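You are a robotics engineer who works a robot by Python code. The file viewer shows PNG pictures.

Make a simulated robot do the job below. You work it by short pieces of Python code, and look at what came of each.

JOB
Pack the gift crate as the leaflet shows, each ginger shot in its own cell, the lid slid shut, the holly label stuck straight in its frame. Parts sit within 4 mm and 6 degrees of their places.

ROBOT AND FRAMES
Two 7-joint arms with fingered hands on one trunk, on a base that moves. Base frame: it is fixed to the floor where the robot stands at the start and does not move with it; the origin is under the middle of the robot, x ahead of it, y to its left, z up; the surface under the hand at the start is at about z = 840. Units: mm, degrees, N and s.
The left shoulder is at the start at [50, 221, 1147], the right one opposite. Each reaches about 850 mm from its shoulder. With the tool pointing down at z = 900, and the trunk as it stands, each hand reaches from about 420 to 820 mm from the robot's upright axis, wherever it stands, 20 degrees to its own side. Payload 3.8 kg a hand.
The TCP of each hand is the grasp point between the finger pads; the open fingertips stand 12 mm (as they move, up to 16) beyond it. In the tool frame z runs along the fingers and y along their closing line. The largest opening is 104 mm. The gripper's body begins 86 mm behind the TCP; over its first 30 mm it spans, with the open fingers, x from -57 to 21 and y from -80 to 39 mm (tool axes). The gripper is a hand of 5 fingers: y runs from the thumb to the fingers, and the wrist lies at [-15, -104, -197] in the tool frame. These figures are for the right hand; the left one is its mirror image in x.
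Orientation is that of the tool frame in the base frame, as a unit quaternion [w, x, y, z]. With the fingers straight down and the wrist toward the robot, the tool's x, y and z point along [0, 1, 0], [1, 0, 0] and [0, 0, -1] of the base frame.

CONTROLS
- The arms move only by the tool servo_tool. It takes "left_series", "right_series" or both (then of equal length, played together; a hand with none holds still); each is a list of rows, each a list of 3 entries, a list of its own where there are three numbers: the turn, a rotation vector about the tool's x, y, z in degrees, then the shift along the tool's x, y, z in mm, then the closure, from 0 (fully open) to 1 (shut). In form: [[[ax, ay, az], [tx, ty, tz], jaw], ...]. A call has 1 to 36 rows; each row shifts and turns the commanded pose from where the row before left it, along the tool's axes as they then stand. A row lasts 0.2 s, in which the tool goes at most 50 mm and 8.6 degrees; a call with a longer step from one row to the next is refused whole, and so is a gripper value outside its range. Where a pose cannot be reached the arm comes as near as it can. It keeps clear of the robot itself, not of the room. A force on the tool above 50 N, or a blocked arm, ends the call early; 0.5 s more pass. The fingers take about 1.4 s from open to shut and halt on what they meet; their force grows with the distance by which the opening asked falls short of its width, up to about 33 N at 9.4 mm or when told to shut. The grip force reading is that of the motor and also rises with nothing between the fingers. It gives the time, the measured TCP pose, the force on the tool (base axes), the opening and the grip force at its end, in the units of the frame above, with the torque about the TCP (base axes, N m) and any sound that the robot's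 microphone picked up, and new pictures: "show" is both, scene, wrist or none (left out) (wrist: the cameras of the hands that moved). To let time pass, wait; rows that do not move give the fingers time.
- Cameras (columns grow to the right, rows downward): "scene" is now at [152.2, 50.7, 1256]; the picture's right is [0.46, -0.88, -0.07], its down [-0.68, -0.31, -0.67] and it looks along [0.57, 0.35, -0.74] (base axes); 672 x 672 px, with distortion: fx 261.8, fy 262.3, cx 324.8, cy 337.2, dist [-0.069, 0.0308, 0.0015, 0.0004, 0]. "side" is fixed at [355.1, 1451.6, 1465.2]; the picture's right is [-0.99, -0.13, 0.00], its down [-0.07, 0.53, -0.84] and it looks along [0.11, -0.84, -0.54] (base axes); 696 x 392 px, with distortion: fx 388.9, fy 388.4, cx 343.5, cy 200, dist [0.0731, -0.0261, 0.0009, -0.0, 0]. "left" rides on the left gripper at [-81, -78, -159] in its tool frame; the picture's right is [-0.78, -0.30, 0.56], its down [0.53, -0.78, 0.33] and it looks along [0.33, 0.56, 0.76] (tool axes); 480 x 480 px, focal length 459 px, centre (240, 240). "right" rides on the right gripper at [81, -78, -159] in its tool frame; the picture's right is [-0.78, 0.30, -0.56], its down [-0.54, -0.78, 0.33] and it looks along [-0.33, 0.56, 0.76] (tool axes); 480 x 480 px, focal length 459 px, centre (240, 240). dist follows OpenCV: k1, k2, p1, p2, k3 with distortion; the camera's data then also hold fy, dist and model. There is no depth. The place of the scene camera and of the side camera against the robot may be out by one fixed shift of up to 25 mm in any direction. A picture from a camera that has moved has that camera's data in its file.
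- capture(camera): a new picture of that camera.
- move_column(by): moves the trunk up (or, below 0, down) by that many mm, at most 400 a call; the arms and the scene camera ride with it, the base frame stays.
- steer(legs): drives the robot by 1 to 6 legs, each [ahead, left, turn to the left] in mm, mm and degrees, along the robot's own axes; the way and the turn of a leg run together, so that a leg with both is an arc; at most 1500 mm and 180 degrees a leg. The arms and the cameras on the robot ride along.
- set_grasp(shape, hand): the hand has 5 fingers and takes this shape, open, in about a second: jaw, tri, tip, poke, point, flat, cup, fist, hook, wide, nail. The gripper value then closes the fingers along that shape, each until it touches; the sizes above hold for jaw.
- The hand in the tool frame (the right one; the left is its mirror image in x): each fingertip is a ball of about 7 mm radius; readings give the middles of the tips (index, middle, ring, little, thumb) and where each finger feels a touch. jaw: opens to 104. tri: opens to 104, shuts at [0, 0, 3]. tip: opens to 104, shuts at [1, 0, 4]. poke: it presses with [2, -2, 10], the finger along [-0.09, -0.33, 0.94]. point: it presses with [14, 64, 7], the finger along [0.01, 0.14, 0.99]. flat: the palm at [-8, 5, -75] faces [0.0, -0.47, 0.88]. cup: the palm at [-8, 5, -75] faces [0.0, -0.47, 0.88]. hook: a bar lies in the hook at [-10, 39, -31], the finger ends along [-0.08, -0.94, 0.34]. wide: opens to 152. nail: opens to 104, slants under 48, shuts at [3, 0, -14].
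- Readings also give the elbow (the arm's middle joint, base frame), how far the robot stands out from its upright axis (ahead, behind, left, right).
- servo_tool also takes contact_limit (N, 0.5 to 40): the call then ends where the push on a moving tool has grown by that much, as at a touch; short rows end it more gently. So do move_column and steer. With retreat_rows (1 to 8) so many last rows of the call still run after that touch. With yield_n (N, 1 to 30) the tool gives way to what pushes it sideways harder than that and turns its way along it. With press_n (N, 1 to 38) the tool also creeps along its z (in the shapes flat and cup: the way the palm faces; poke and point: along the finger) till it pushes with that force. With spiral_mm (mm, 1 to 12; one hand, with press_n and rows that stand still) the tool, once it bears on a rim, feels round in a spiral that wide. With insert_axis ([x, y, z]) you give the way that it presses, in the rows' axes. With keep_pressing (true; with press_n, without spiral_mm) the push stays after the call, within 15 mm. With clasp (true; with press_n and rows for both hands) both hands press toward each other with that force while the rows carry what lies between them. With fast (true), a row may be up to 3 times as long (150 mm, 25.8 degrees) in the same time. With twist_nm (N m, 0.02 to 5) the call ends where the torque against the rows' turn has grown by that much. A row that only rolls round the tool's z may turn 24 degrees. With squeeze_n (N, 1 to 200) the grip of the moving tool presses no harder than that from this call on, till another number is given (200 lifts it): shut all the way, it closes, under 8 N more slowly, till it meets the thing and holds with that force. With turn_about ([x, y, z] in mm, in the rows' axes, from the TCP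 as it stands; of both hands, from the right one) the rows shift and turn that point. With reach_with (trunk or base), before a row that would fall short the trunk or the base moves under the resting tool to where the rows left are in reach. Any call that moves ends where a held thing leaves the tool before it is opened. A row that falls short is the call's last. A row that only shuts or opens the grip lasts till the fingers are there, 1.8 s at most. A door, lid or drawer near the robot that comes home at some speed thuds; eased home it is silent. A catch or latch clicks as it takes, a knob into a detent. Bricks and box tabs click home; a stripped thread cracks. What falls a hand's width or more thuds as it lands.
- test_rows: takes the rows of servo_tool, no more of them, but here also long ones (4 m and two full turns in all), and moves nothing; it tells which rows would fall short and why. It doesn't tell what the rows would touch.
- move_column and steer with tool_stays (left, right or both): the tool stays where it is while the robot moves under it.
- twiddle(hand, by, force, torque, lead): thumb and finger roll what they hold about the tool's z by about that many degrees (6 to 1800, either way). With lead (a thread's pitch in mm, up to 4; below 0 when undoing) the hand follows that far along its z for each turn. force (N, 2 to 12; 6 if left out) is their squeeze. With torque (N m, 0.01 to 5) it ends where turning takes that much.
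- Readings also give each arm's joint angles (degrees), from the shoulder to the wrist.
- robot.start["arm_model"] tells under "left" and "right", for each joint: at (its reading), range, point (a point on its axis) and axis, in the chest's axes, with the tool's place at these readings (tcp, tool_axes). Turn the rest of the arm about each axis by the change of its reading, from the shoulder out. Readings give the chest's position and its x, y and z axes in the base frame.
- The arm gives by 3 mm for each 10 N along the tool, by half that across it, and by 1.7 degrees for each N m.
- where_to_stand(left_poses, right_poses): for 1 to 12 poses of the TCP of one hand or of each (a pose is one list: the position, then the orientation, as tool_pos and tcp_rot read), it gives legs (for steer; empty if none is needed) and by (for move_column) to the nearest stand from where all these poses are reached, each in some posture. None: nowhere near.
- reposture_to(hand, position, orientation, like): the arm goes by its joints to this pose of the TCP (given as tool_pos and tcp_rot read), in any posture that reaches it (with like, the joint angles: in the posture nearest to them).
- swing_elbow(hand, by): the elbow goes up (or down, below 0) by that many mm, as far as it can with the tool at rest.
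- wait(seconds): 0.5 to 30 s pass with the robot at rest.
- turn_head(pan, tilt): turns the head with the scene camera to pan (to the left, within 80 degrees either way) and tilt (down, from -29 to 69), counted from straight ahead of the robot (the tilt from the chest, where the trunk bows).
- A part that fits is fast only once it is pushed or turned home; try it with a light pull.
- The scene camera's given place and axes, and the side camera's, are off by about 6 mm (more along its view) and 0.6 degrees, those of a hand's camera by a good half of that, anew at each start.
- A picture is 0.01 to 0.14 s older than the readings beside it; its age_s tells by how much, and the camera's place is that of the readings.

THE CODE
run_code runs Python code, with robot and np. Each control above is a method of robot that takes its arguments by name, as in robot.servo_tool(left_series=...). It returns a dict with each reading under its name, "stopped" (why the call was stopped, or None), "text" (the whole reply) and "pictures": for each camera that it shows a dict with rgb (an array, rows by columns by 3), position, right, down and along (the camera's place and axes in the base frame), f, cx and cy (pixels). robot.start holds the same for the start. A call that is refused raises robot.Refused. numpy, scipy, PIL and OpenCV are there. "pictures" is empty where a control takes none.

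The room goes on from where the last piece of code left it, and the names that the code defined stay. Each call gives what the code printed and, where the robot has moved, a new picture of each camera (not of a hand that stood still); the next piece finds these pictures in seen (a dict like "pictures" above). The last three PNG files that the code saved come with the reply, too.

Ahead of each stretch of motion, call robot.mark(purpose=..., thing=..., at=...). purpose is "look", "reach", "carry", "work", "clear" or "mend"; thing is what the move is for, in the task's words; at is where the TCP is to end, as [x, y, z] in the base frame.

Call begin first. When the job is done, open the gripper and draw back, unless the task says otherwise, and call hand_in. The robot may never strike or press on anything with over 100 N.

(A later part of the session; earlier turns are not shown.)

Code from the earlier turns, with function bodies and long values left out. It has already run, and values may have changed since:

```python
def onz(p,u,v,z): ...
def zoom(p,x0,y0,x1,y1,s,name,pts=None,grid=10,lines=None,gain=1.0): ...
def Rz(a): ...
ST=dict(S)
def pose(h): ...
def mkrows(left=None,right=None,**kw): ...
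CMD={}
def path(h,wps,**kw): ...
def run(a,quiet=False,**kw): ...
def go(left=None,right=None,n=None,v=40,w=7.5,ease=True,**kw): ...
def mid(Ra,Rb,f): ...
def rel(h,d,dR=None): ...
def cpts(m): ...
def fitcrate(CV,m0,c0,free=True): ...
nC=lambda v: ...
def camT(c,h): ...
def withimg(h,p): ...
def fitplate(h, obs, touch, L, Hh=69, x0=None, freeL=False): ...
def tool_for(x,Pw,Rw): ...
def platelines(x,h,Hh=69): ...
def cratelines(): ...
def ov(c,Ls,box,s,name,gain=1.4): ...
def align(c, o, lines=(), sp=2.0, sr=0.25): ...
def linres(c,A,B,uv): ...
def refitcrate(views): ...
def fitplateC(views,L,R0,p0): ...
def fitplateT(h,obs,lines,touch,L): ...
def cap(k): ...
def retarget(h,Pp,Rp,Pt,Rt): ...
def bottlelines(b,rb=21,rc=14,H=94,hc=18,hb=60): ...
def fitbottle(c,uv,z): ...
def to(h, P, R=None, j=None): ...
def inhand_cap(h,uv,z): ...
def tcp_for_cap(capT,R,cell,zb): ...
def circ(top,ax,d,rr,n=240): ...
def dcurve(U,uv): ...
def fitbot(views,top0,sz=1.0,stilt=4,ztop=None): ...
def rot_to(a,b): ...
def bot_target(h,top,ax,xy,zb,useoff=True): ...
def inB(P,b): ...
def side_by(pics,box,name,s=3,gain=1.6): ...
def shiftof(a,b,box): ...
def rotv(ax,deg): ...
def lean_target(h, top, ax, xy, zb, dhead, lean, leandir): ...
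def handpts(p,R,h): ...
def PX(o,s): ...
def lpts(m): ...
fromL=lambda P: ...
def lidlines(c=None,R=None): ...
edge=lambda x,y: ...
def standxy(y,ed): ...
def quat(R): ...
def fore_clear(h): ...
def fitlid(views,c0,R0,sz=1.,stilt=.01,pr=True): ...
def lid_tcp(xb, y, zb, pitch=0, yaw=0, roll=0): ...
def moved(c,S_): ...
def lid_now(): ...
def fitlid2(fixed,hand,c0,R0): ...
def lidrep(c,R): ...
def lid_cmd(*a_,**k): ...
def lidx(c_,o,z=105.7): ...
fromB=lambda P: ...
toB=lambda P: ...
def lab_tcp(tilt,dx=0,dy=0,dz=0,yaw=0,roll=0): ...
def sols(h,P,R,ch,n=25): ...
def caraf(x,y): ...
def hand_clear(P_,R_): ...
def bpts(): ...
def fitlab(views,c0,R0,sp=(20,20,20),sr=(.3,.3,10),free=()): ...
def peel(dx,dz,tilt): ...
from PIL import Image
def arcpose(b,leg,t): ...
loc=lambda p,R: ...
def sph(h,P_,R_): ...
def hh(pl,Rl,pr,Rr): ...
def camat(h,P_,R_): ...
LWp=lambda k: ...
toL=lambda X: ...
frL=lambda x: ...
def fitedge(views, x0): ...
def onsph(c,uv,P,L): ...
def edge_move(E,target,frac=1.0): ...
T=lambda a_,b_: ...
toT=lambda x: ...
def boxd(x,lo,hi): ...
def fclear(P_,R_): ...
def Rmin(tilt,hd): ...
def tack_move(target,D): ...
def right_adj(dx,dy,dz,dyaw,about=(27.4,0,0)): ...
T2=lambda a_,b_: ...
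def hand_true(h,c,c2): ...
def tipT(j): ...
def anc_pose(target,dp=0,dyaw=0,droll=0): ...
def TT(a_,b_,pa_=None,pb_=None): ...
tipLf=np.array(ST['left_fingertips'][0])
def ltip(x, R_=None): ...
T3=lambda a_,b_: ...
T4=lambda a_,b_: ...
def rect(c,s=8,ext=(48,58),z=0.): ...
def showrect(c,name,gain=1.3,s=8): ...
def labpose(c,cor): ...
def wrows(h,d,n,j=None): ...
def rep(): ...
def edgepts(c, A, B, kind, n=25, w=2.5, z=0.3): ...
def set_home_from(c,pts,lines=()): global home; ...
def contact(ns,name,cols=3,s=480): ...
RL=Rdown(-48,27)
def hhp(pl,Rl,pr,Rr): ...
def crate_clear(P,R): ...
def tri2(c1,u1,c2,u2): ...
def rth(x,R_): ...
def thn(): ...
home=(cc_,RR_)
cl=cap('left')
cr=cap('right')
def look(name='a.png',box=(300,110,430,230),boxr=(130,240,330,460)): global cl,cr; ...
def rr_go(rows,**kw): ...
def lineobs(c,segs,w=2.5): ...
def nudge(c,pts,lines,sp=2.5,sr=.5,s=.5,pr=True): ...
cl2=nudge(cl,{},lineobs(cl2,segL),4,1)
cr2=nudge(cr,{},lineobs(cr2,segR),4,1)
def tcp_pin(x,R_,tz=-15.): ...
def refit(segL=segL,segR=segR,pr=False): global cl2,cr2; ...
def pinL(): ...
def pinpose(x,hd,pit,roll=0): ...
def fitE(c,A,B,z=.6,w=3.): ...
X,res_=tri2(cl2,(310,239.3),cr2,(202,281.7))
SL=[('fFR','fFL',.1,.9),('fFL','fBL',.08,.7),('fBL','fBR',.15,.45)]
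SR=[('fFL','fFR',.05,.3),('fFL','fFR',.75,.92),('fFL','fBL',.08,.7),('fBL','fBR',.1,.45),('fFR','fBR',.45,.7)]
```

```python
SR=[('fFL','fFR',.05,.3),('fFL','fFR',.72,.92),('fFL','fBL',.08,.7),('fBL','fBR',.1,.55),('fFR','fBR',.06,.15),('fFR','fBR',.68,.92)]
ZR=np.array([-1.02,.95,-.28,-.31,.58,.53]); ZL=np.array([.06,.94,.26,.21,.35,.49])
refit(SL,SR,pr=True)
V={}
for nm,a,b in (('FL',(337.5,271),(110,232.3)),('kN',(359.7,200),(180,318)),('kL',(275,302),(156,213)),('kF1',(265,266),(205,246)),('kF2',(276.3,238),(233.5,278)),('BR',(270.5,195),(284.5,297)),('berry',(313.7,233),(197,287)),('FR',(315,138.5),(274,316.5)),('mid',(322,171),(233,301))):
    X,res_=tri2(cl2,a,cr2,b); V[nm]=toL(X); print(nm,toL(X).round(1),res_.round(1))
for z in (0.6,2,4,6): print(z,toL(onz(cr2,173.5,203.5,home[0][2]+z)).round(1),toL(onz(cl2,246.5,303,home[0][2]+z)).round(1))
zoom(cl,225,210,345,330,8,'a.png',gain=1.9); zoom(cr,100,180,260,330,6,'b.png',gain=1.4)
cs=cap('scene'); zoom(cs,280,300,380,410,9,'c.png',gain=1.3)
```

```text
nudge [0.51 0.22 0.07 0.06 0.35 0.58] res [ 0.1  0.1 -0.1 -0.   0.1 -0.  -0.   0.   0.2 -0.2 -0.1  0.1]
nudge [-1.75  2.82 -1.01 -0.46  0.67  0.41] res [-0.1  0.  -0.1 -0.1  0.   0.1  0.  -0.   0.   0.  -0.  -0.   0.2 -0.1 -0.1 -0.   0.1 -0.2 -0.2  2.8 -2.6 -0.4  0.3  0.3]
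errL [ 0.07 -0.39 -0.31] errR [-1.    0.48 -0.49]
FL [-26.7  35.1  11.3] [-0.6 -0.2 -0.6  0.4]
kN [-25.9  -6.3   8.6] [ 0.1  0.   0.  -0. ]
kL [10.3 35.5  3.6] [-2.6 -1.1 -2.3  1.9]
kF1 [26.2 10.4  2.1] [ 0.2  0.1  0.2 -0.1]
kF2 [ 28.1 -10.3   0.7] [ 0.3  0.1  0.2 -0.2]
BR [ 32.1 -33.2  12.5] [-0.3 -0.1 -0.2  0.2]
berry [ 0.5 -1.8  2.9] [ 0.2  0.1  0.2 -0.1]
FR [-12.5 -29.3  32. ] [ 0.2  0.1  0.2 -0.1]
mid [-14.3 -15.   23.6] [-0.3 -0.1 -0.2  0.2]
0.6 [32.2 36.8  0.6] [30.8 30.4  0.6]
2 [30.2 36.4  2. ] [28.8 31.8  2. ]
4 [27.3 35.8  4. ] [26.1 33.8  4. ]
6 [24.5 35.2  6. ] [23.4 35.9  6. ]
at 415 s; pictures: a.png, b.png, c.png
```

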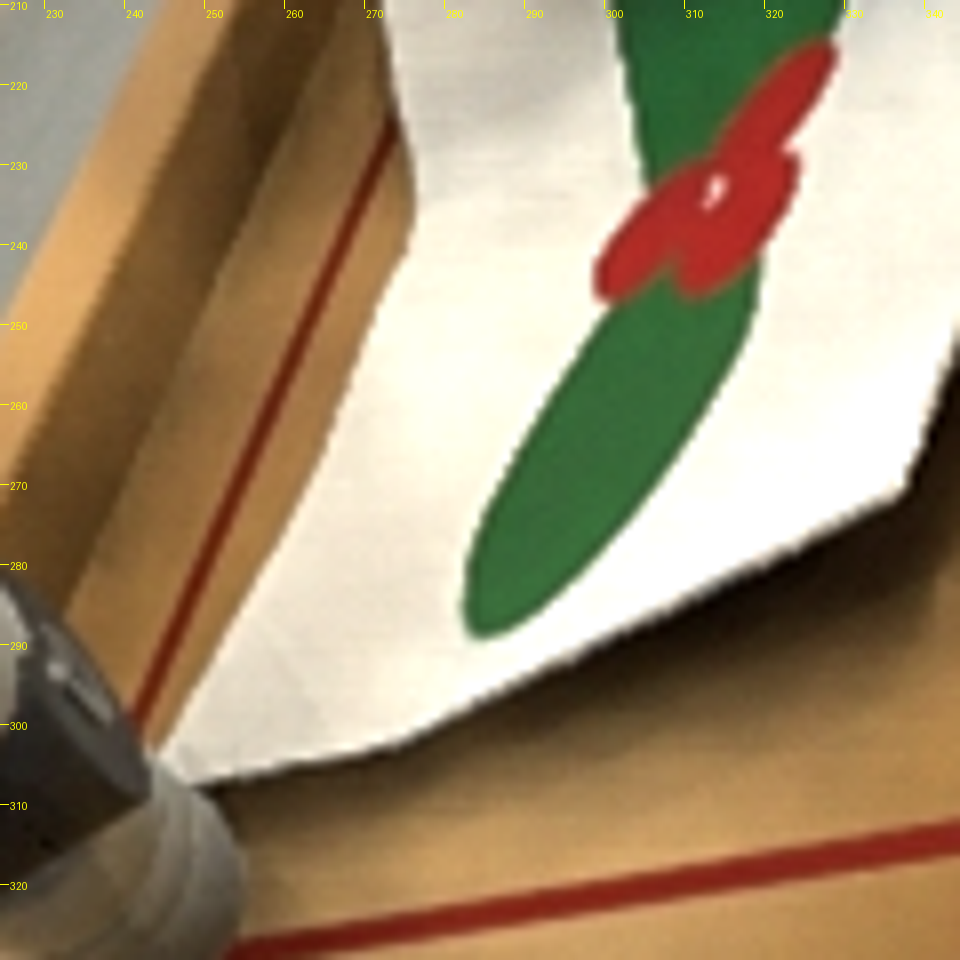

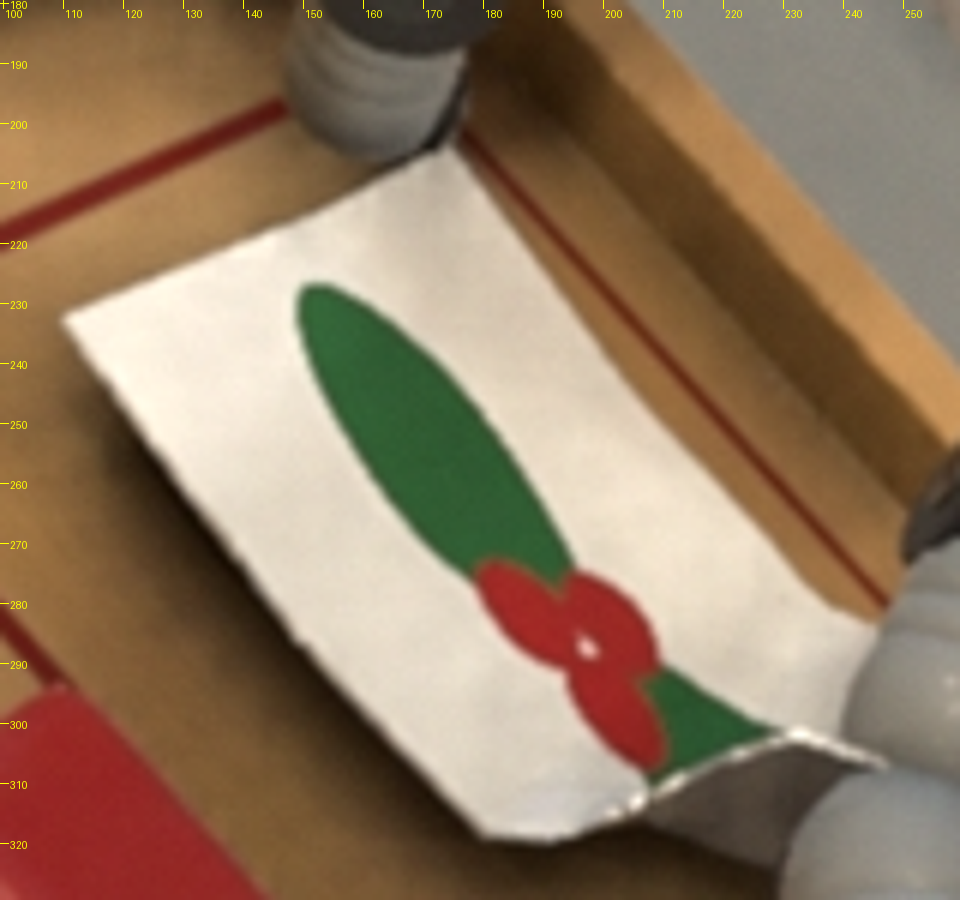

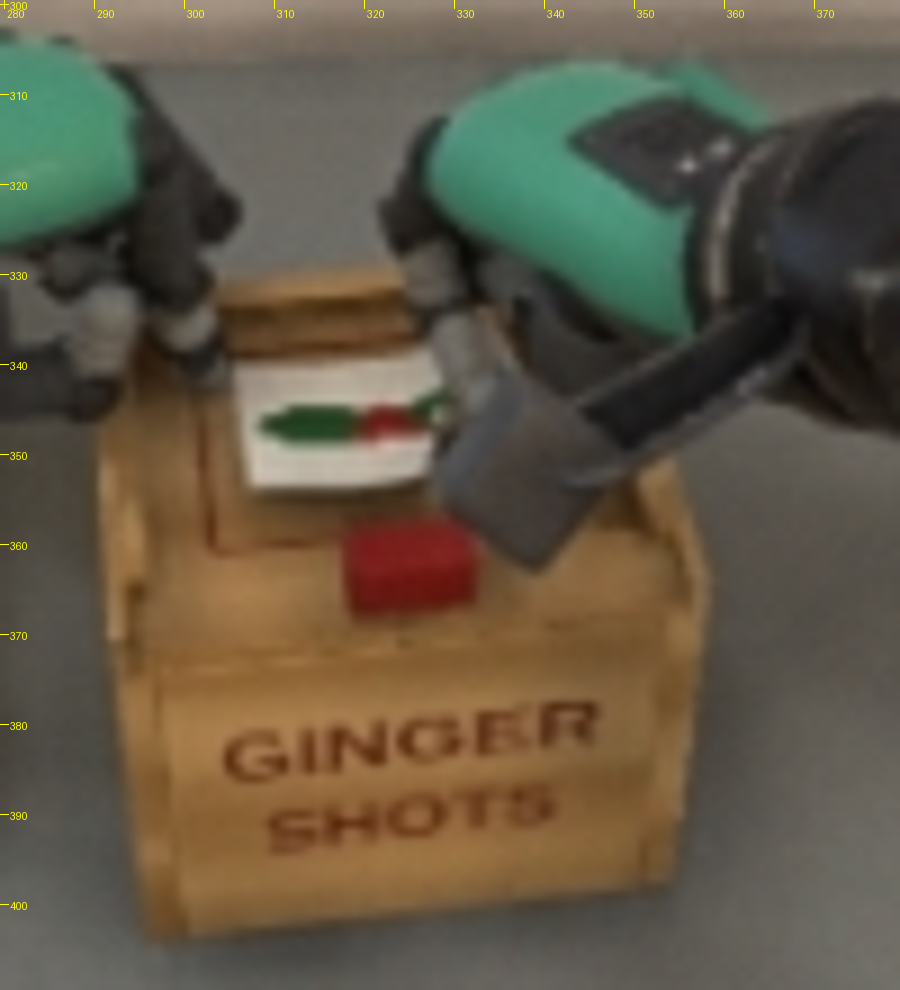

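```python
Image.fromarray(np.clip(cl['rgb']*1.7,0,255).astype(np.uint8)).resize((960,960),Image.BICUBIC).save('a.png')
Image.fromarray(np.clip(cr['rgb']*1.5,0,255).astype(np.uint8)).resize((960,960),Image.BICUBIC).save('b.png')
print(ST['left_fingertips'],toL(pose('left')[0]),ST.get('left_touch'))
```

```text
[[-1.8, 2.8, 3.8], [9.0, -3.8, -47.0], [25.1, -7.5, -54.3], [37.4, -7.8, -62.0], [-5.6, -3.4, -40.8]] [26.5  48.77  5.42] [[-2.9, 3.8, 9.0], None, None, None, None]
at 415 s; pictures: a.png, b.png
```

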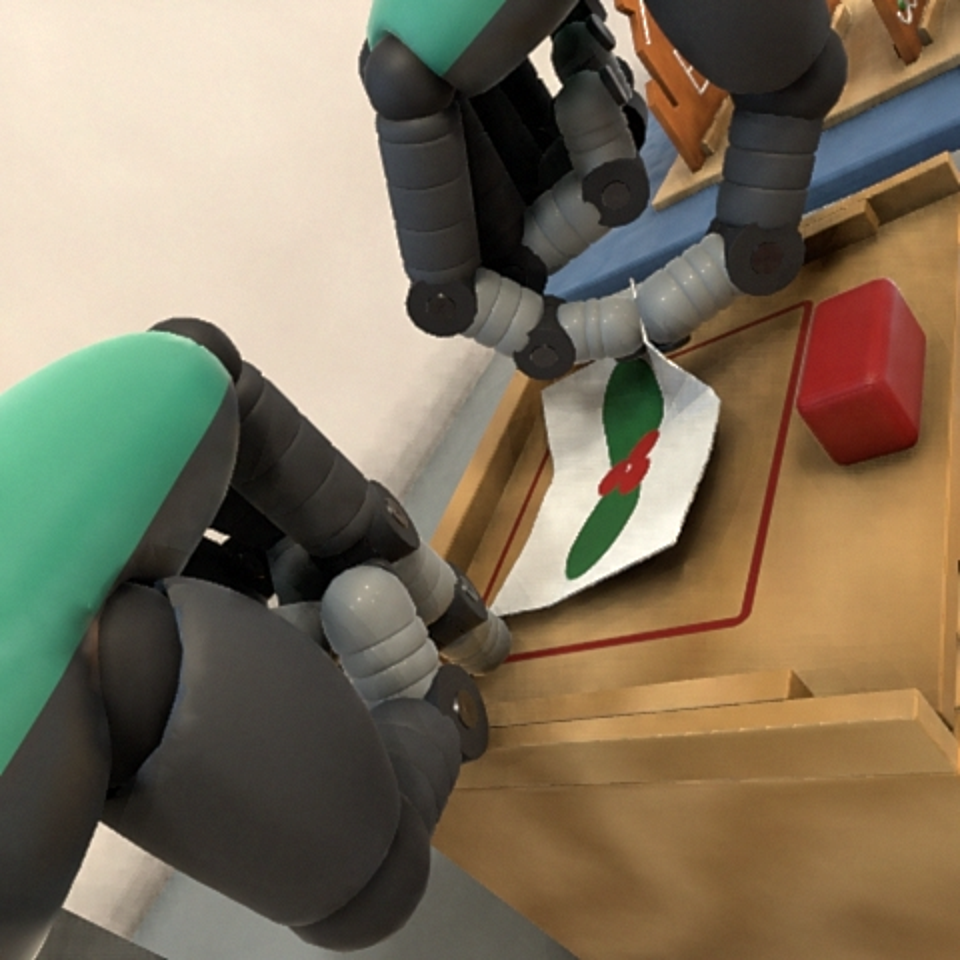

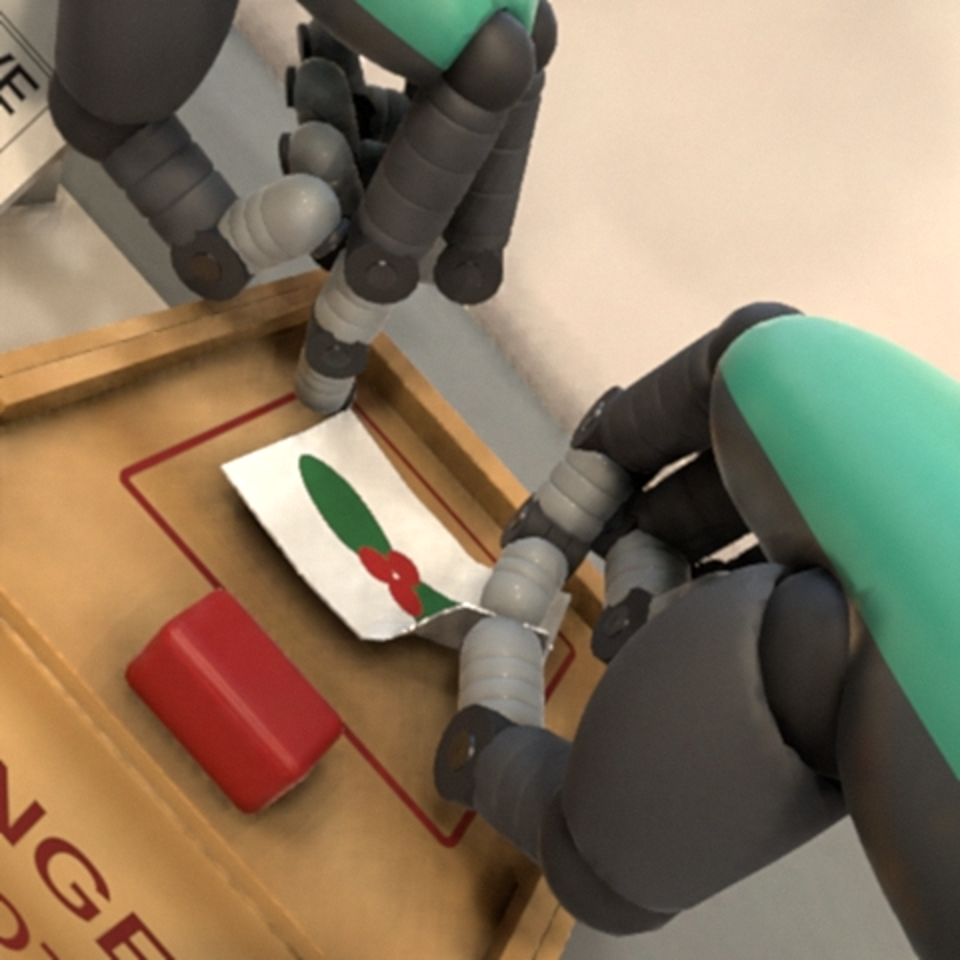

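```python
K={}
for nm,a,b in (('Ldip',(465,605),(335,355)),('Lpip',(393,515),(381,274)),('Lmcp',(200,352),(490,62)),('Lth',(463,708),(207,267)),('Rdip',(544,353),(520,522)),('Rpip',(437,303),(592,415)),('Rmcp',(405,78),(765,335))):
    X,res_=tri2(cl2,np.array(a)/2-.25,cr2,np.array(b)/2-.25); K[nm]=X; h='left' if nm[0]=='L' else 'right'; p,R=pose(h); print(nm,toL(X).round(1),'tool',(R.T@(X-p)).round(),res_.round(1))
print('Lmidpip',[toL(onz(cr2,234,137,home[0][2]+z)).round() for z in (35,40,45,50)])
```

```text
Ldip [18.7 44.2 16.6] tool [ -9.   6. -10.] [-0.8 -0.4 -0.7  0.6]
Lpip [11.2 45.6 43.9] tool [-15.  15. -36.] [ 0.4  0.2  0.4 -0.3]
Lmcp [ 5.5 52.8 89.8] tool [-17.  28. -81.] [-0.2 -0.2 -0.2  0.2]
Lth [ 1.4 72.1 19.7] tool [-12. -22. -28.] [ 0.4  0.2  0.4 -0.3]
Rdip [  5.  -10.9  33. ] tool [  8.  21. -17.] [ 0.6  0.3  0.4 -0.4]
Rpip [12.9 -4.3 57.3] tool [ 11.  38. -36.] [ 1.3  0.7  0.9 -0.9]
Rmcp [-10.  -12.4  96.4] tool [ 13.  28. -81.] [-2.4 -1.5 -1.5  1.7]
Lmidpip [array([63., 43., 35.]), array([52., 41., 40.]), array([40., 38., 45.]), array([29., 36., 50.])]
at 415 s; pictures: none, as the robot has not moved
```

```python
robot.mark(purpose='mend',thing='holly label',at=[float(x) for x in ltip([10,20,0],RL)])
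p,R=CMD.get('right',pose('right')); c0=frL([0.5,-1.7,0]); D=Rz(-2.5)
P1=c0+D@(p-c0)+home[1]@[-.5,1.5,0]
fa=np.array([.09,-.33,.94])
rl=[[[0,0,0],[float(x) for x in -fa*6.],0.]]*4
rr=path('right',[(p+(P1-p)*.3+[0,0,1.0],mid(R,D@R,.3),1.0),(P1+[0,0,.8],D@R,1.0)],n=4)
run({'left_series':rl,'right_series':rr},quiet=True); CMD.pop('left',None); rep()
pl,Rl=pose('left'); tipz=toL(pl+Rl@tipLf)[2]-7.2; print('tip bottom',tipz)
go(left=[(ltip([21,39,max(tipz,11)+1],RL),RL,0),(ltip([10,21,9],RL),RL,0)],n=6); rep(); thn()
look(box=(200,90,430,340),boxr=(50,130,330,430))
```

```text
L [-0.9 -0.1  0.2] [-2.7, -0.4, 1.8] [-2.9, 3.8, 9.0] [22.3 49.9 17.3] R [0.1 0.2 1.1]
tip bottom 7.859571296870825
t 419.0 stopped None base [-58.1, -102.9, 8.7] chest [-74.5, -102.9, 1254.7]
left [487.6, 14.9, 971.3] yaw -47.8 z [0.307, -0.338, -0.89] F [0.1, 0.2, 0.2] w 0.0 g 0.1 q [35.0, 29.8, -34.9, 92.7, 72.8, -45.9, -33.7] el [68.9, 274.5, 1041.6]
   right_touch [[0.9, 0.2, -12.0], None, None, None, [1.0, -1.2, -11.3]]
   left joints allow a turn about the tool's z of [150.0, -130.0]
L [0.1 0.2 0.2] [-3.5, -2.3, 2.3] [-2.9, 3.8, 9.0] [ 9.1 23.9 17.3] R [-0.5  0.4  0.7]
thumb [-17.6 -23.7  24.1] index [ -9.  -19.   26.5] F [-0.5  0.4  0.7] touch [[0.9, 0.2, -12.0], None, None, None, [1.0, -1.2, -11.3]] w 0.3 LF [0.1 0.2 0.2]
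at 419 s; pictures: scene, left, side, a.png, b.png
```

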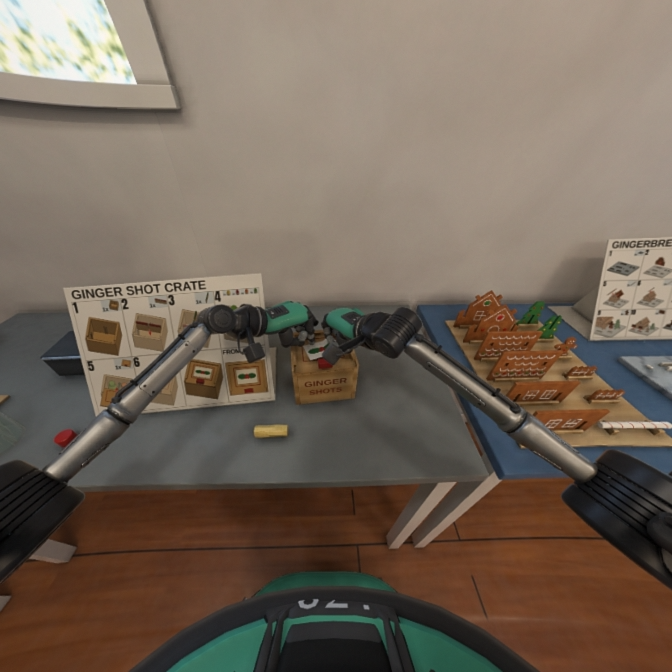

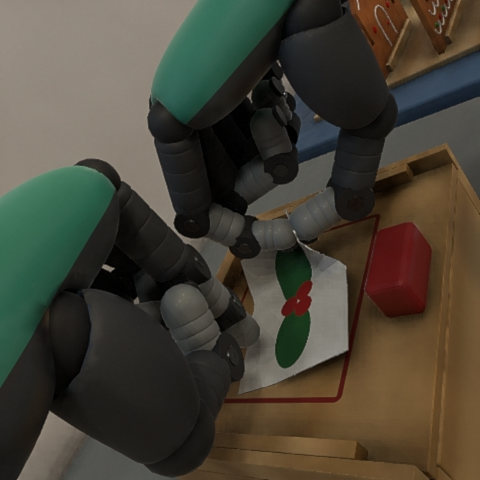

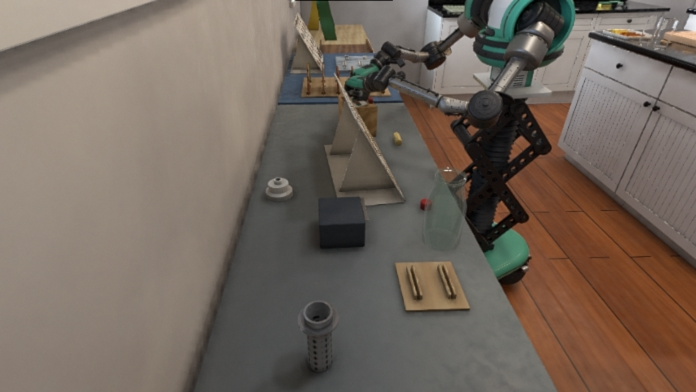

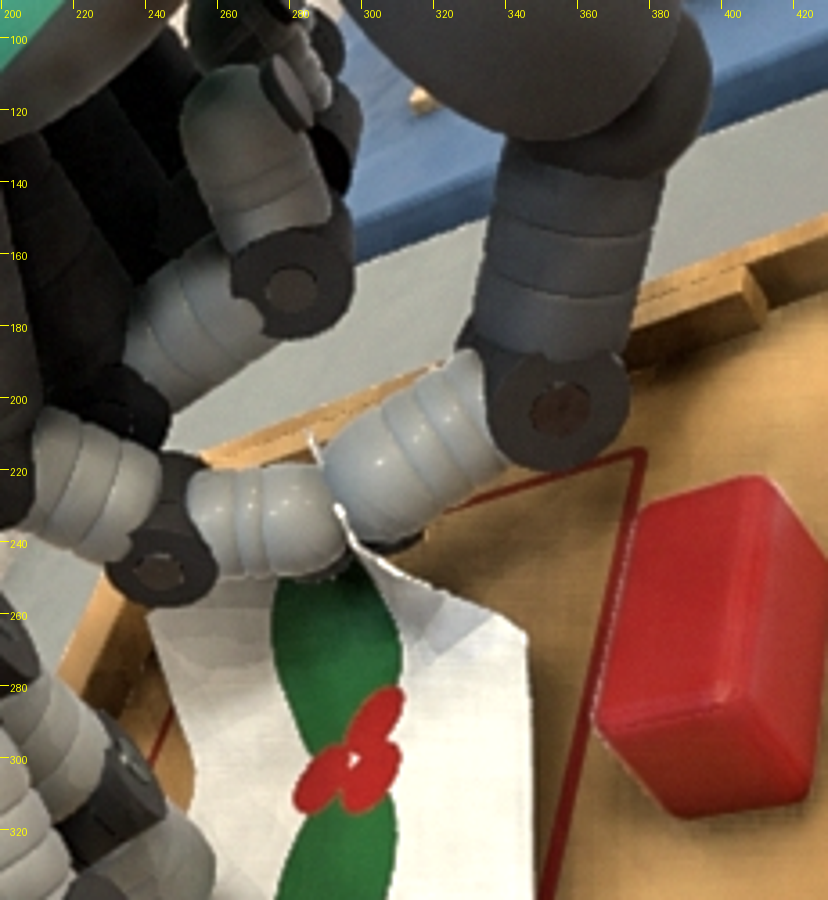

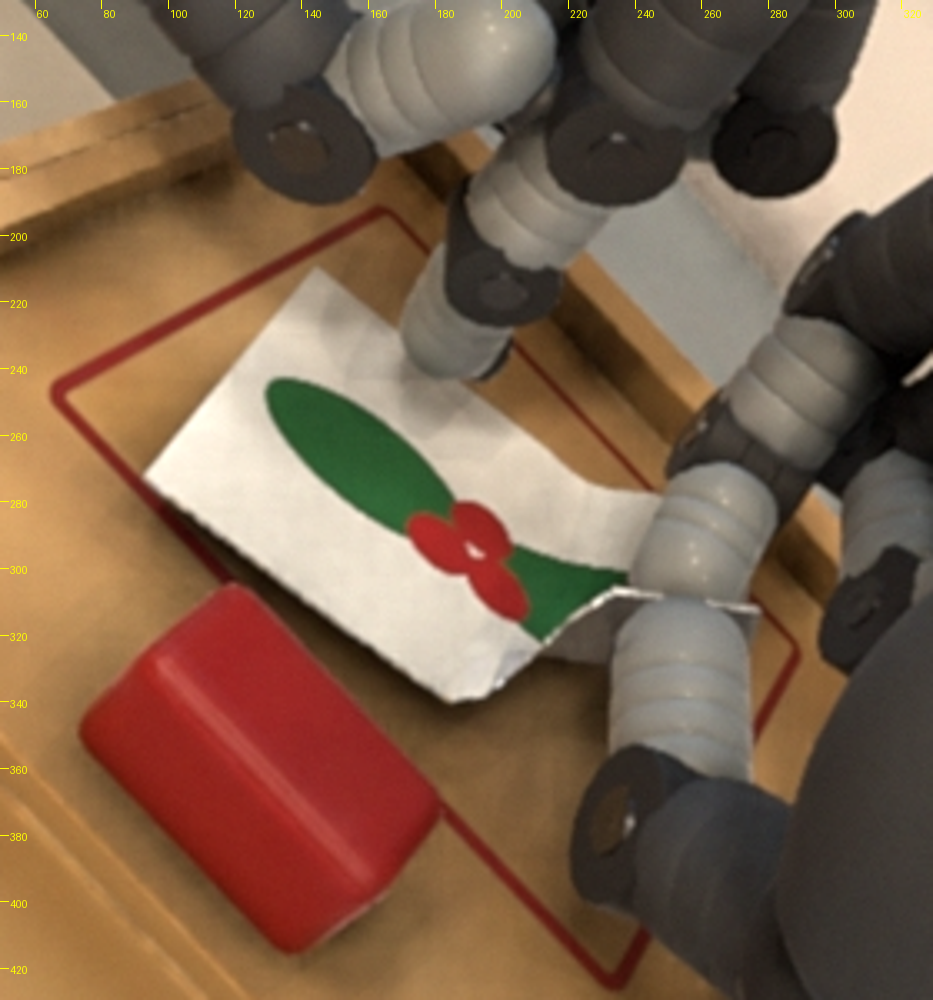

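```python
zoom(cl,200,200,400,420,4.5,'a.png',gain=1.8); zoom(cr,60,180,310,430,4,'b.png',gain=1.4)
SL=[('fFR','fFL',.05,.2),('fFR','fFL',.75,.93),('fFL','fBL',.08,.7),('fBL','fBR',.62,.72),('fFR','fBR',.08,.35)]
SR=[('fFL','fFR',.04,.2),('fFL','fFR',.75,.92),('fFL','fBL',.08,.92),('fBL','fBR',.04,.12),('fBL','fBR',.42,.62),('fFR','fBR',.05,.12),('fFR','fBR',.72,.92)]
ZR=np.array([-1.75,2.82,-1.01,-.46,.67,.41]); ZL=np.array([.51,.22,.07,.06,.35,.58])
refit(SL,SR,pr=True)
```

```text
nudge [-0.19  1.46  0.36  0.16  0.42  0.64] res [-0.4 -0.3  0.7  0.4 -0.3 -0.1  0.1  0.   0.2 -0.   0.1 -0.2  0.3  0.1  0.6 -2.5 -0.3  0.1  0.1  0.1]
nudge [-1.87  2.07 -0.81 -0.37  0.71  0.49] res [ 0.4  0.4 -0.4 -1.4  0.2  0.2  0.1 -0.2  0.3 -0.1 -0.2 -0.2  0.1  0.2  0.  -0.  -0.  -0.  -0.1  0.1  0.   0.1 -0.   0.1  0.  -0.1  0.  -0. ]
errL [-0.69  0.49  0.07] errR [-1.12 -0.08 -0.12]
at 419 s; pictures: a.png, b.png
```

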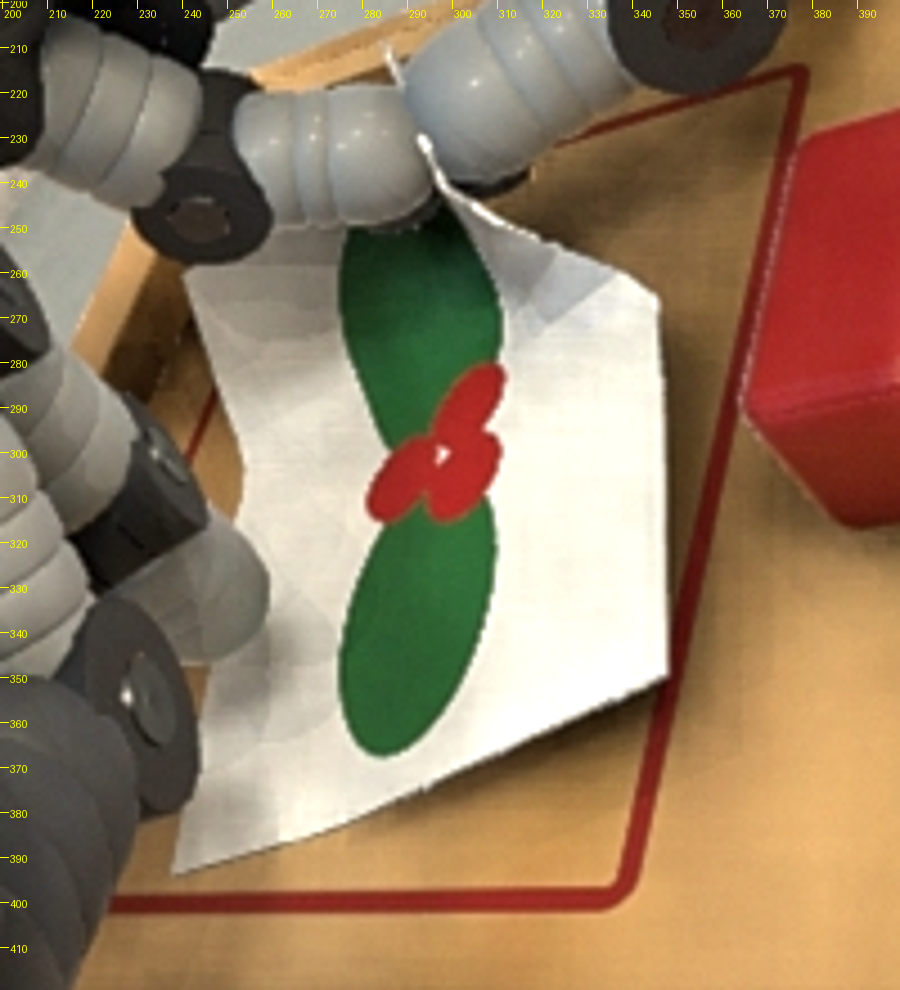

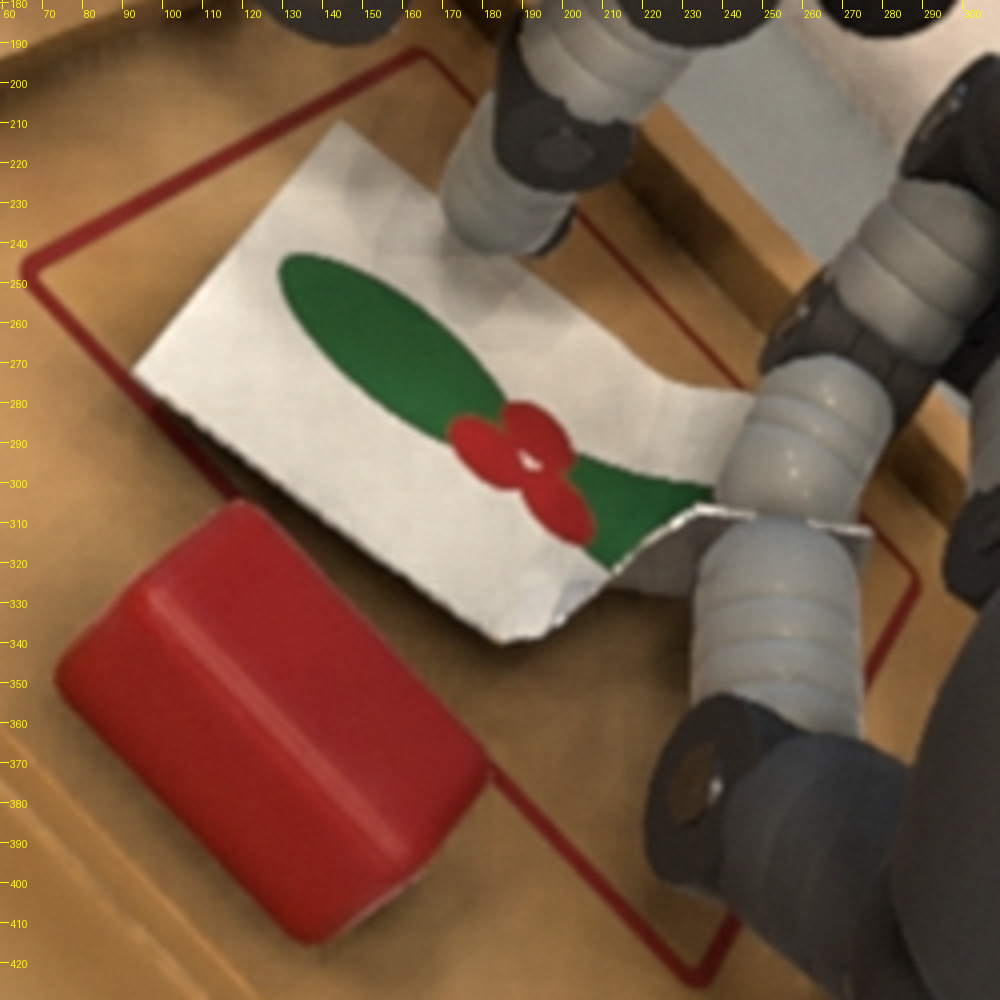

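```python
V={}
for nm,a,b in (('FL',(347.7,349.3),(92.7,272.3)),('BL',(238,393.7),(144.5,209.3)),('kN',(345.7,266),(184.5,340.3)),('kF2',(253.7,303),(224.5,274)),('berry',(297.7,300.3),(191.7,294.3)),('FR',(285.5,210),(277,311.5)),('mid',(297,240.5),(234,306.5))):
    X,res_=tri2(cl2,a,cr2,b); V[nm]=toL(X); print(nm,toL(X).round(1),res_.round(1))
for a,b in (('kN','FL'),('kF2','BL'),('FL','BL')):
    d=V[b]-V[a]; print(a,b,np.degrees(np.arctan2(d[1],d[0])).round(1),np.linalg.norm(d).round(1))
print(pinL(), ST['right_fingertips'])
pl,Rl=pose('left')
for hd in (23.5,15,9):
    print(hd,hhp(pl,Rl,*pinpose([-8,-23,25],hd,19)[:2]), np.linalg.norm(sph('left',pl,Rl)[0][14]-sph('right',*pinpose([-8,-23,25],hd,19)[:2])[0][14]))
```

```text
FL [-40.7  30.8   6.7] [ 0.  0.  0. -0.]
BL [13.3 43.1  0.5] [ 0.  0.  0. -0.]
kN [-31.2  -9.7   7. ] [ 0.1  0.   0.1 -0.1]
kF2 [22.9 -4.1  2. ] [ 0.7  0.4  0.6 -0.5]
berry [-6.1  0.3  3. ] [-0.1 -0.  -0.1  0.1]
FR [-12.6 -25.8  33.2] [-0.8 -0.4 -0.6  0.5]
mid [-17.2 -13.4  24.2] [ 0.7  0.3  0.5 -0.4]
kN FL 103.3 41.6
kF2 BL 101.5 48.2
FL BL 12.9 55.7
[-12.02 -20.99  26.58] [[3.9, 4.3, -14.5], [-8.9, -1.6, -59.3], [-25.2, -3.6, -65.4], [-36.3, -6.1, -70.7], [2.9, -5.7, -15.5]]
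23.5 (-5, (10, 42, -30), (10, 42, -30)) 120.8490113134755
15 (-3, (10, 42, -30), (10, 42, -30)) 97.90343032370835
9 (0, (10, 42, -30), (10, 42, -30)) 82.03606220593177
at 419 s; pictures: none, as the robot has not moved
```

```python
def move_label(c,yaw,dz=0,lift=0,n=5):
    p,R=CMD.get('right',pose('right')); c0=frL([c[0],c[1],0]); D=Rz(-yaw)
    P1=frL([0,0,0])+D@(p-c0)
    W=[(P1+[0,0,dz],D@R,1.0)]
    if lift: W=[(p+(P1-p)*.25+[0,0,lift],mid(R,D@R,.25),1.0),(p+(P1-p)*.85+[0,0,lift],mid(R,D@R,.85),1.0)]+W
    return rr_go(mkrows(right=W,n=n)['right_series'])
robot.mark(purpose='mend',thing='holly label',at=[float(x) for x in pinpose([-11.5,-19.5,26],11,19)[0]])
r=move_label((-5.4,.4),12.7,dz=0,lift=1.5,n=7); print(pinL())
look(box=(200,200,400,420),boxr=(60,180,310,430))
```

```text
None meanF [-0.17  0.3  -0.33] [[1.1, -0.3, -9.8], None, None, None, [1.5, -1.7, -10.7]] None
thumb [-16.7 -21.4  22.7] index [ -7.3 -18.6  25.1] F [-0.3  0.6 -0.8] touch [[1.1, -0.3, -9.8], None, None, None, [1.5, -1.7, -10.7]] w 0.3 LF [ 0.1 -0.2  0.1]
[-10.66 -19.95  25.19]
at 421 s; pictures: scene, right, side, a.png, b.png
```

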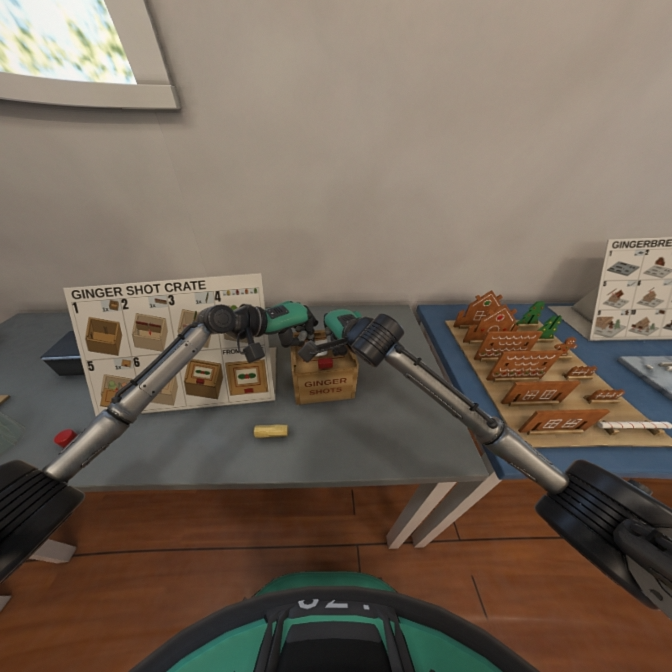

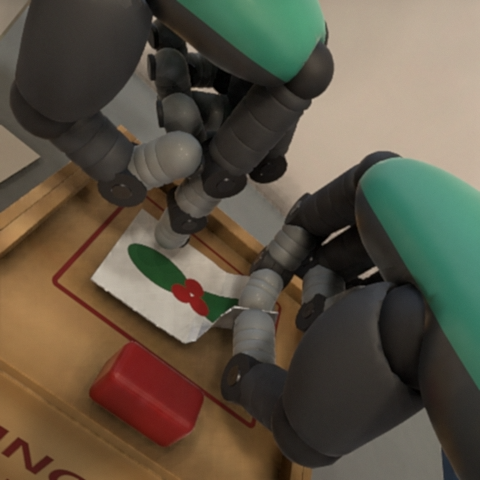

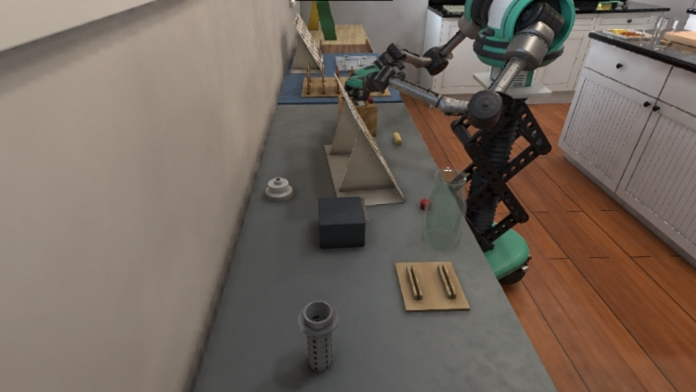

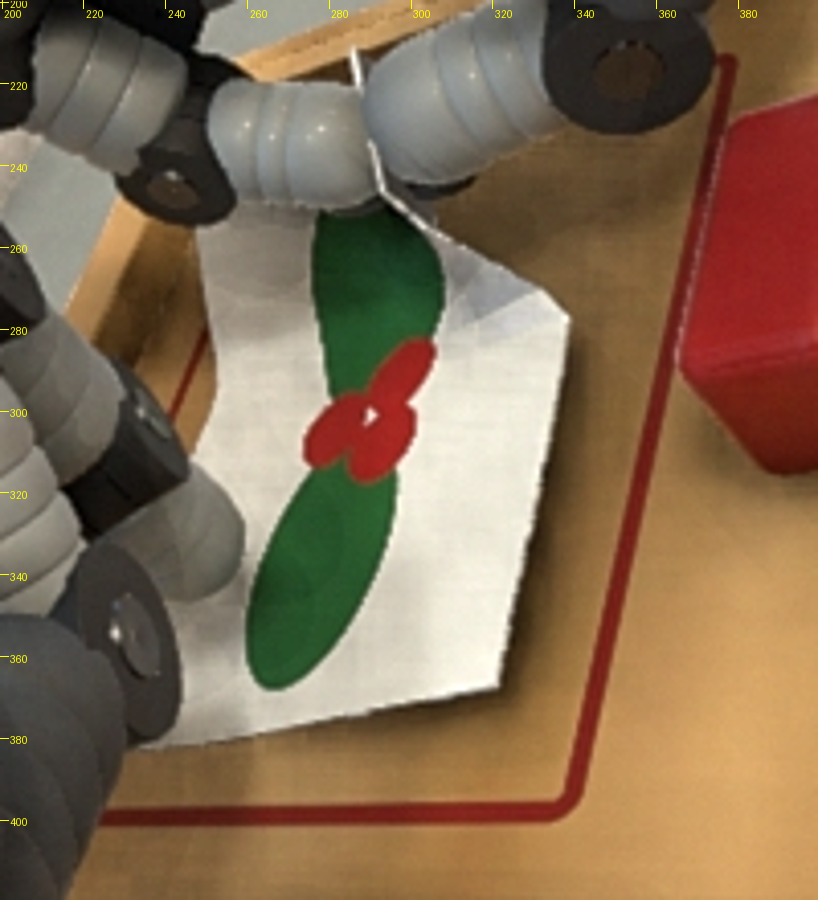

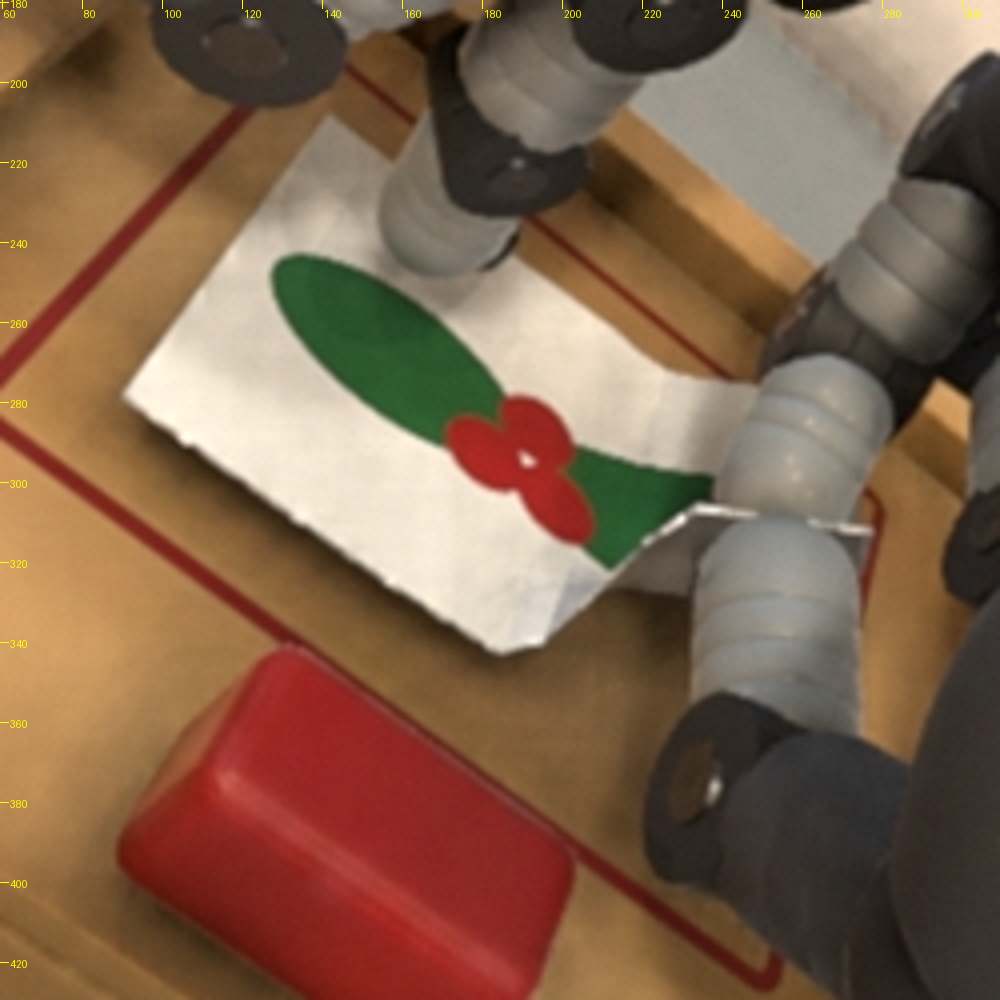

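```python
SL=[('fFR','fFL',.05,.2),('fFR','fFL',.55,.93),('fFL','fBL',.08,.7),('fBL','fBR',.62,.72)]
SR=[('fFL','fFR',.04,.3),('fFL','fFR',.78,.92),('fFL','fBL',.08,.7),('fBL','fBR',.45,.62),('fFR','fBR',.03,.07),('fFR','fBR',.72,.92)]
refit(SL,SR,pr=True)
V={}
for nm,a,b in (('FL',(321.3,367.3),(89.5,278.5)),('kN',(339,277),(184.5,343)),('kF2',(252.5,296),(224.5,271.5)),('berry',(290,300.7),(191,294))):
    X,res_=tri2(cl2,a,cr2,b); V[nm]=toL(X); print(nm,toL(X).round(1),res_.round(1))
V['BL']=toL(onz(cr2,142,208,home[0][2]+.6)); print(V['BL'].round(1))
for a,b in (('kN','FL'),('kF2','BL'),('FL','BL')):
    d=V[b]-V[a]; print(a,b,np.degrees(np.arctan2(d[1],d[0])).round(1),np.linalg.norm(d).round(1))
X,res_=tri2(cl2,(243,330),cr2,(171,233)); print('left tip',toL(X).round(1),res_.round(1), toL(pose('left')[0]+pose('left')[1]@np.array(ST['left_fingertips'][0])).round(1))
```

```text
nudge [-0.32  1.18 -0.15  0.16  0.26  0.71] res [-0.7 -0.2  0.6  0.7 -0.2  0.  -0.2  0.1  0.1  0.   0.  -0.1 -0.2 -0.1 -0.2  0.6]
nudge [-0.86  0.54 -0.61 -0.23  0.13  0.7 ] res [ 0.  -0.1 -0.   0.1  0.  -0.3  0.   0.1  0.5  0.2 -0.4 -0.6  0.1  0.   0.1  0.2 -0.2 -0.2 -0.1  0.1  2.  -0.7 -0.1  0.4]
errL [-0.49  0.52 -0.07] errR [-1.24 -0.01 -0.96]
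FL [-29.5  36.4   4.7] [-0.1 -0.  -0.   0.1]
kN [-27.5  -5.4   5.3] [-0. -0. -0.  0.]
kF2 [ 28.6 -10.4   0.3] [ 0.2  0.1  0.1 -0.1]
berry [-1.5  0.2  3. ] [ 0.1  0.   0.1 -0.1]
[26.4 38.7  0.6]
kN FL 92.8 41.9
kF2 BL 92.6 49.1
FL BL 2.3 56.1
left tip [ 6.8 22.9 15.2] [ 0.3  0.1  0.2 -0.2] [ 5.7 23.6 14. ]
at 421 s; pictures: none, as the robot has not moved
```

```python
robot.mark(purpose='mend',thing='holly label',at=[float(x) for x in pose('left')[0]-[0,0,7]])
p,R=CMD.get('right',pose('right')); c0=frL([0.1,-.4,0]); D=Rz(-2.2); P1=frL([0,0,0])+D@(p-c0)
rr=path('right',[(P1-[0,0,.5],D@R,1.0)],n=3); zr=[[0,0,0],[0,0,0],1.0]
ll=wrows('left',home[1]@[1.5,-1.5,-2.5],3)+wrows('left',[0,0,-14],10)
rr=rr+[zr]*(len(ll)-len(rr))
r=run({'left_series':ll,'right_series':rr},contact_limit=10,quiet=True); print(r['stopped']); rep(); thn()
look(box=(200,200,400,420),boxr=(60,180,310,430))
```

```text
None
L [-2.3  2.5  8. ] [-2.1, 3.2, 4.2] [-3.9, 4.6, 9.3] [12.3 24.2  6.9] R [-1.8 -0.  -0.5]
thumb [-17.5 -20.8  22.8] index [ -7.9 -18.5  25.2] F [-1.8 -0.  -0.5] touch [[1.0, 0.2, -11.6], None, None, None, [0.3, -0.3, -10.3]] w 0.3 LF [-2.3  2.5  8. ]
at 425 s; pictures: scene, left, side, a.png, b.png
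```

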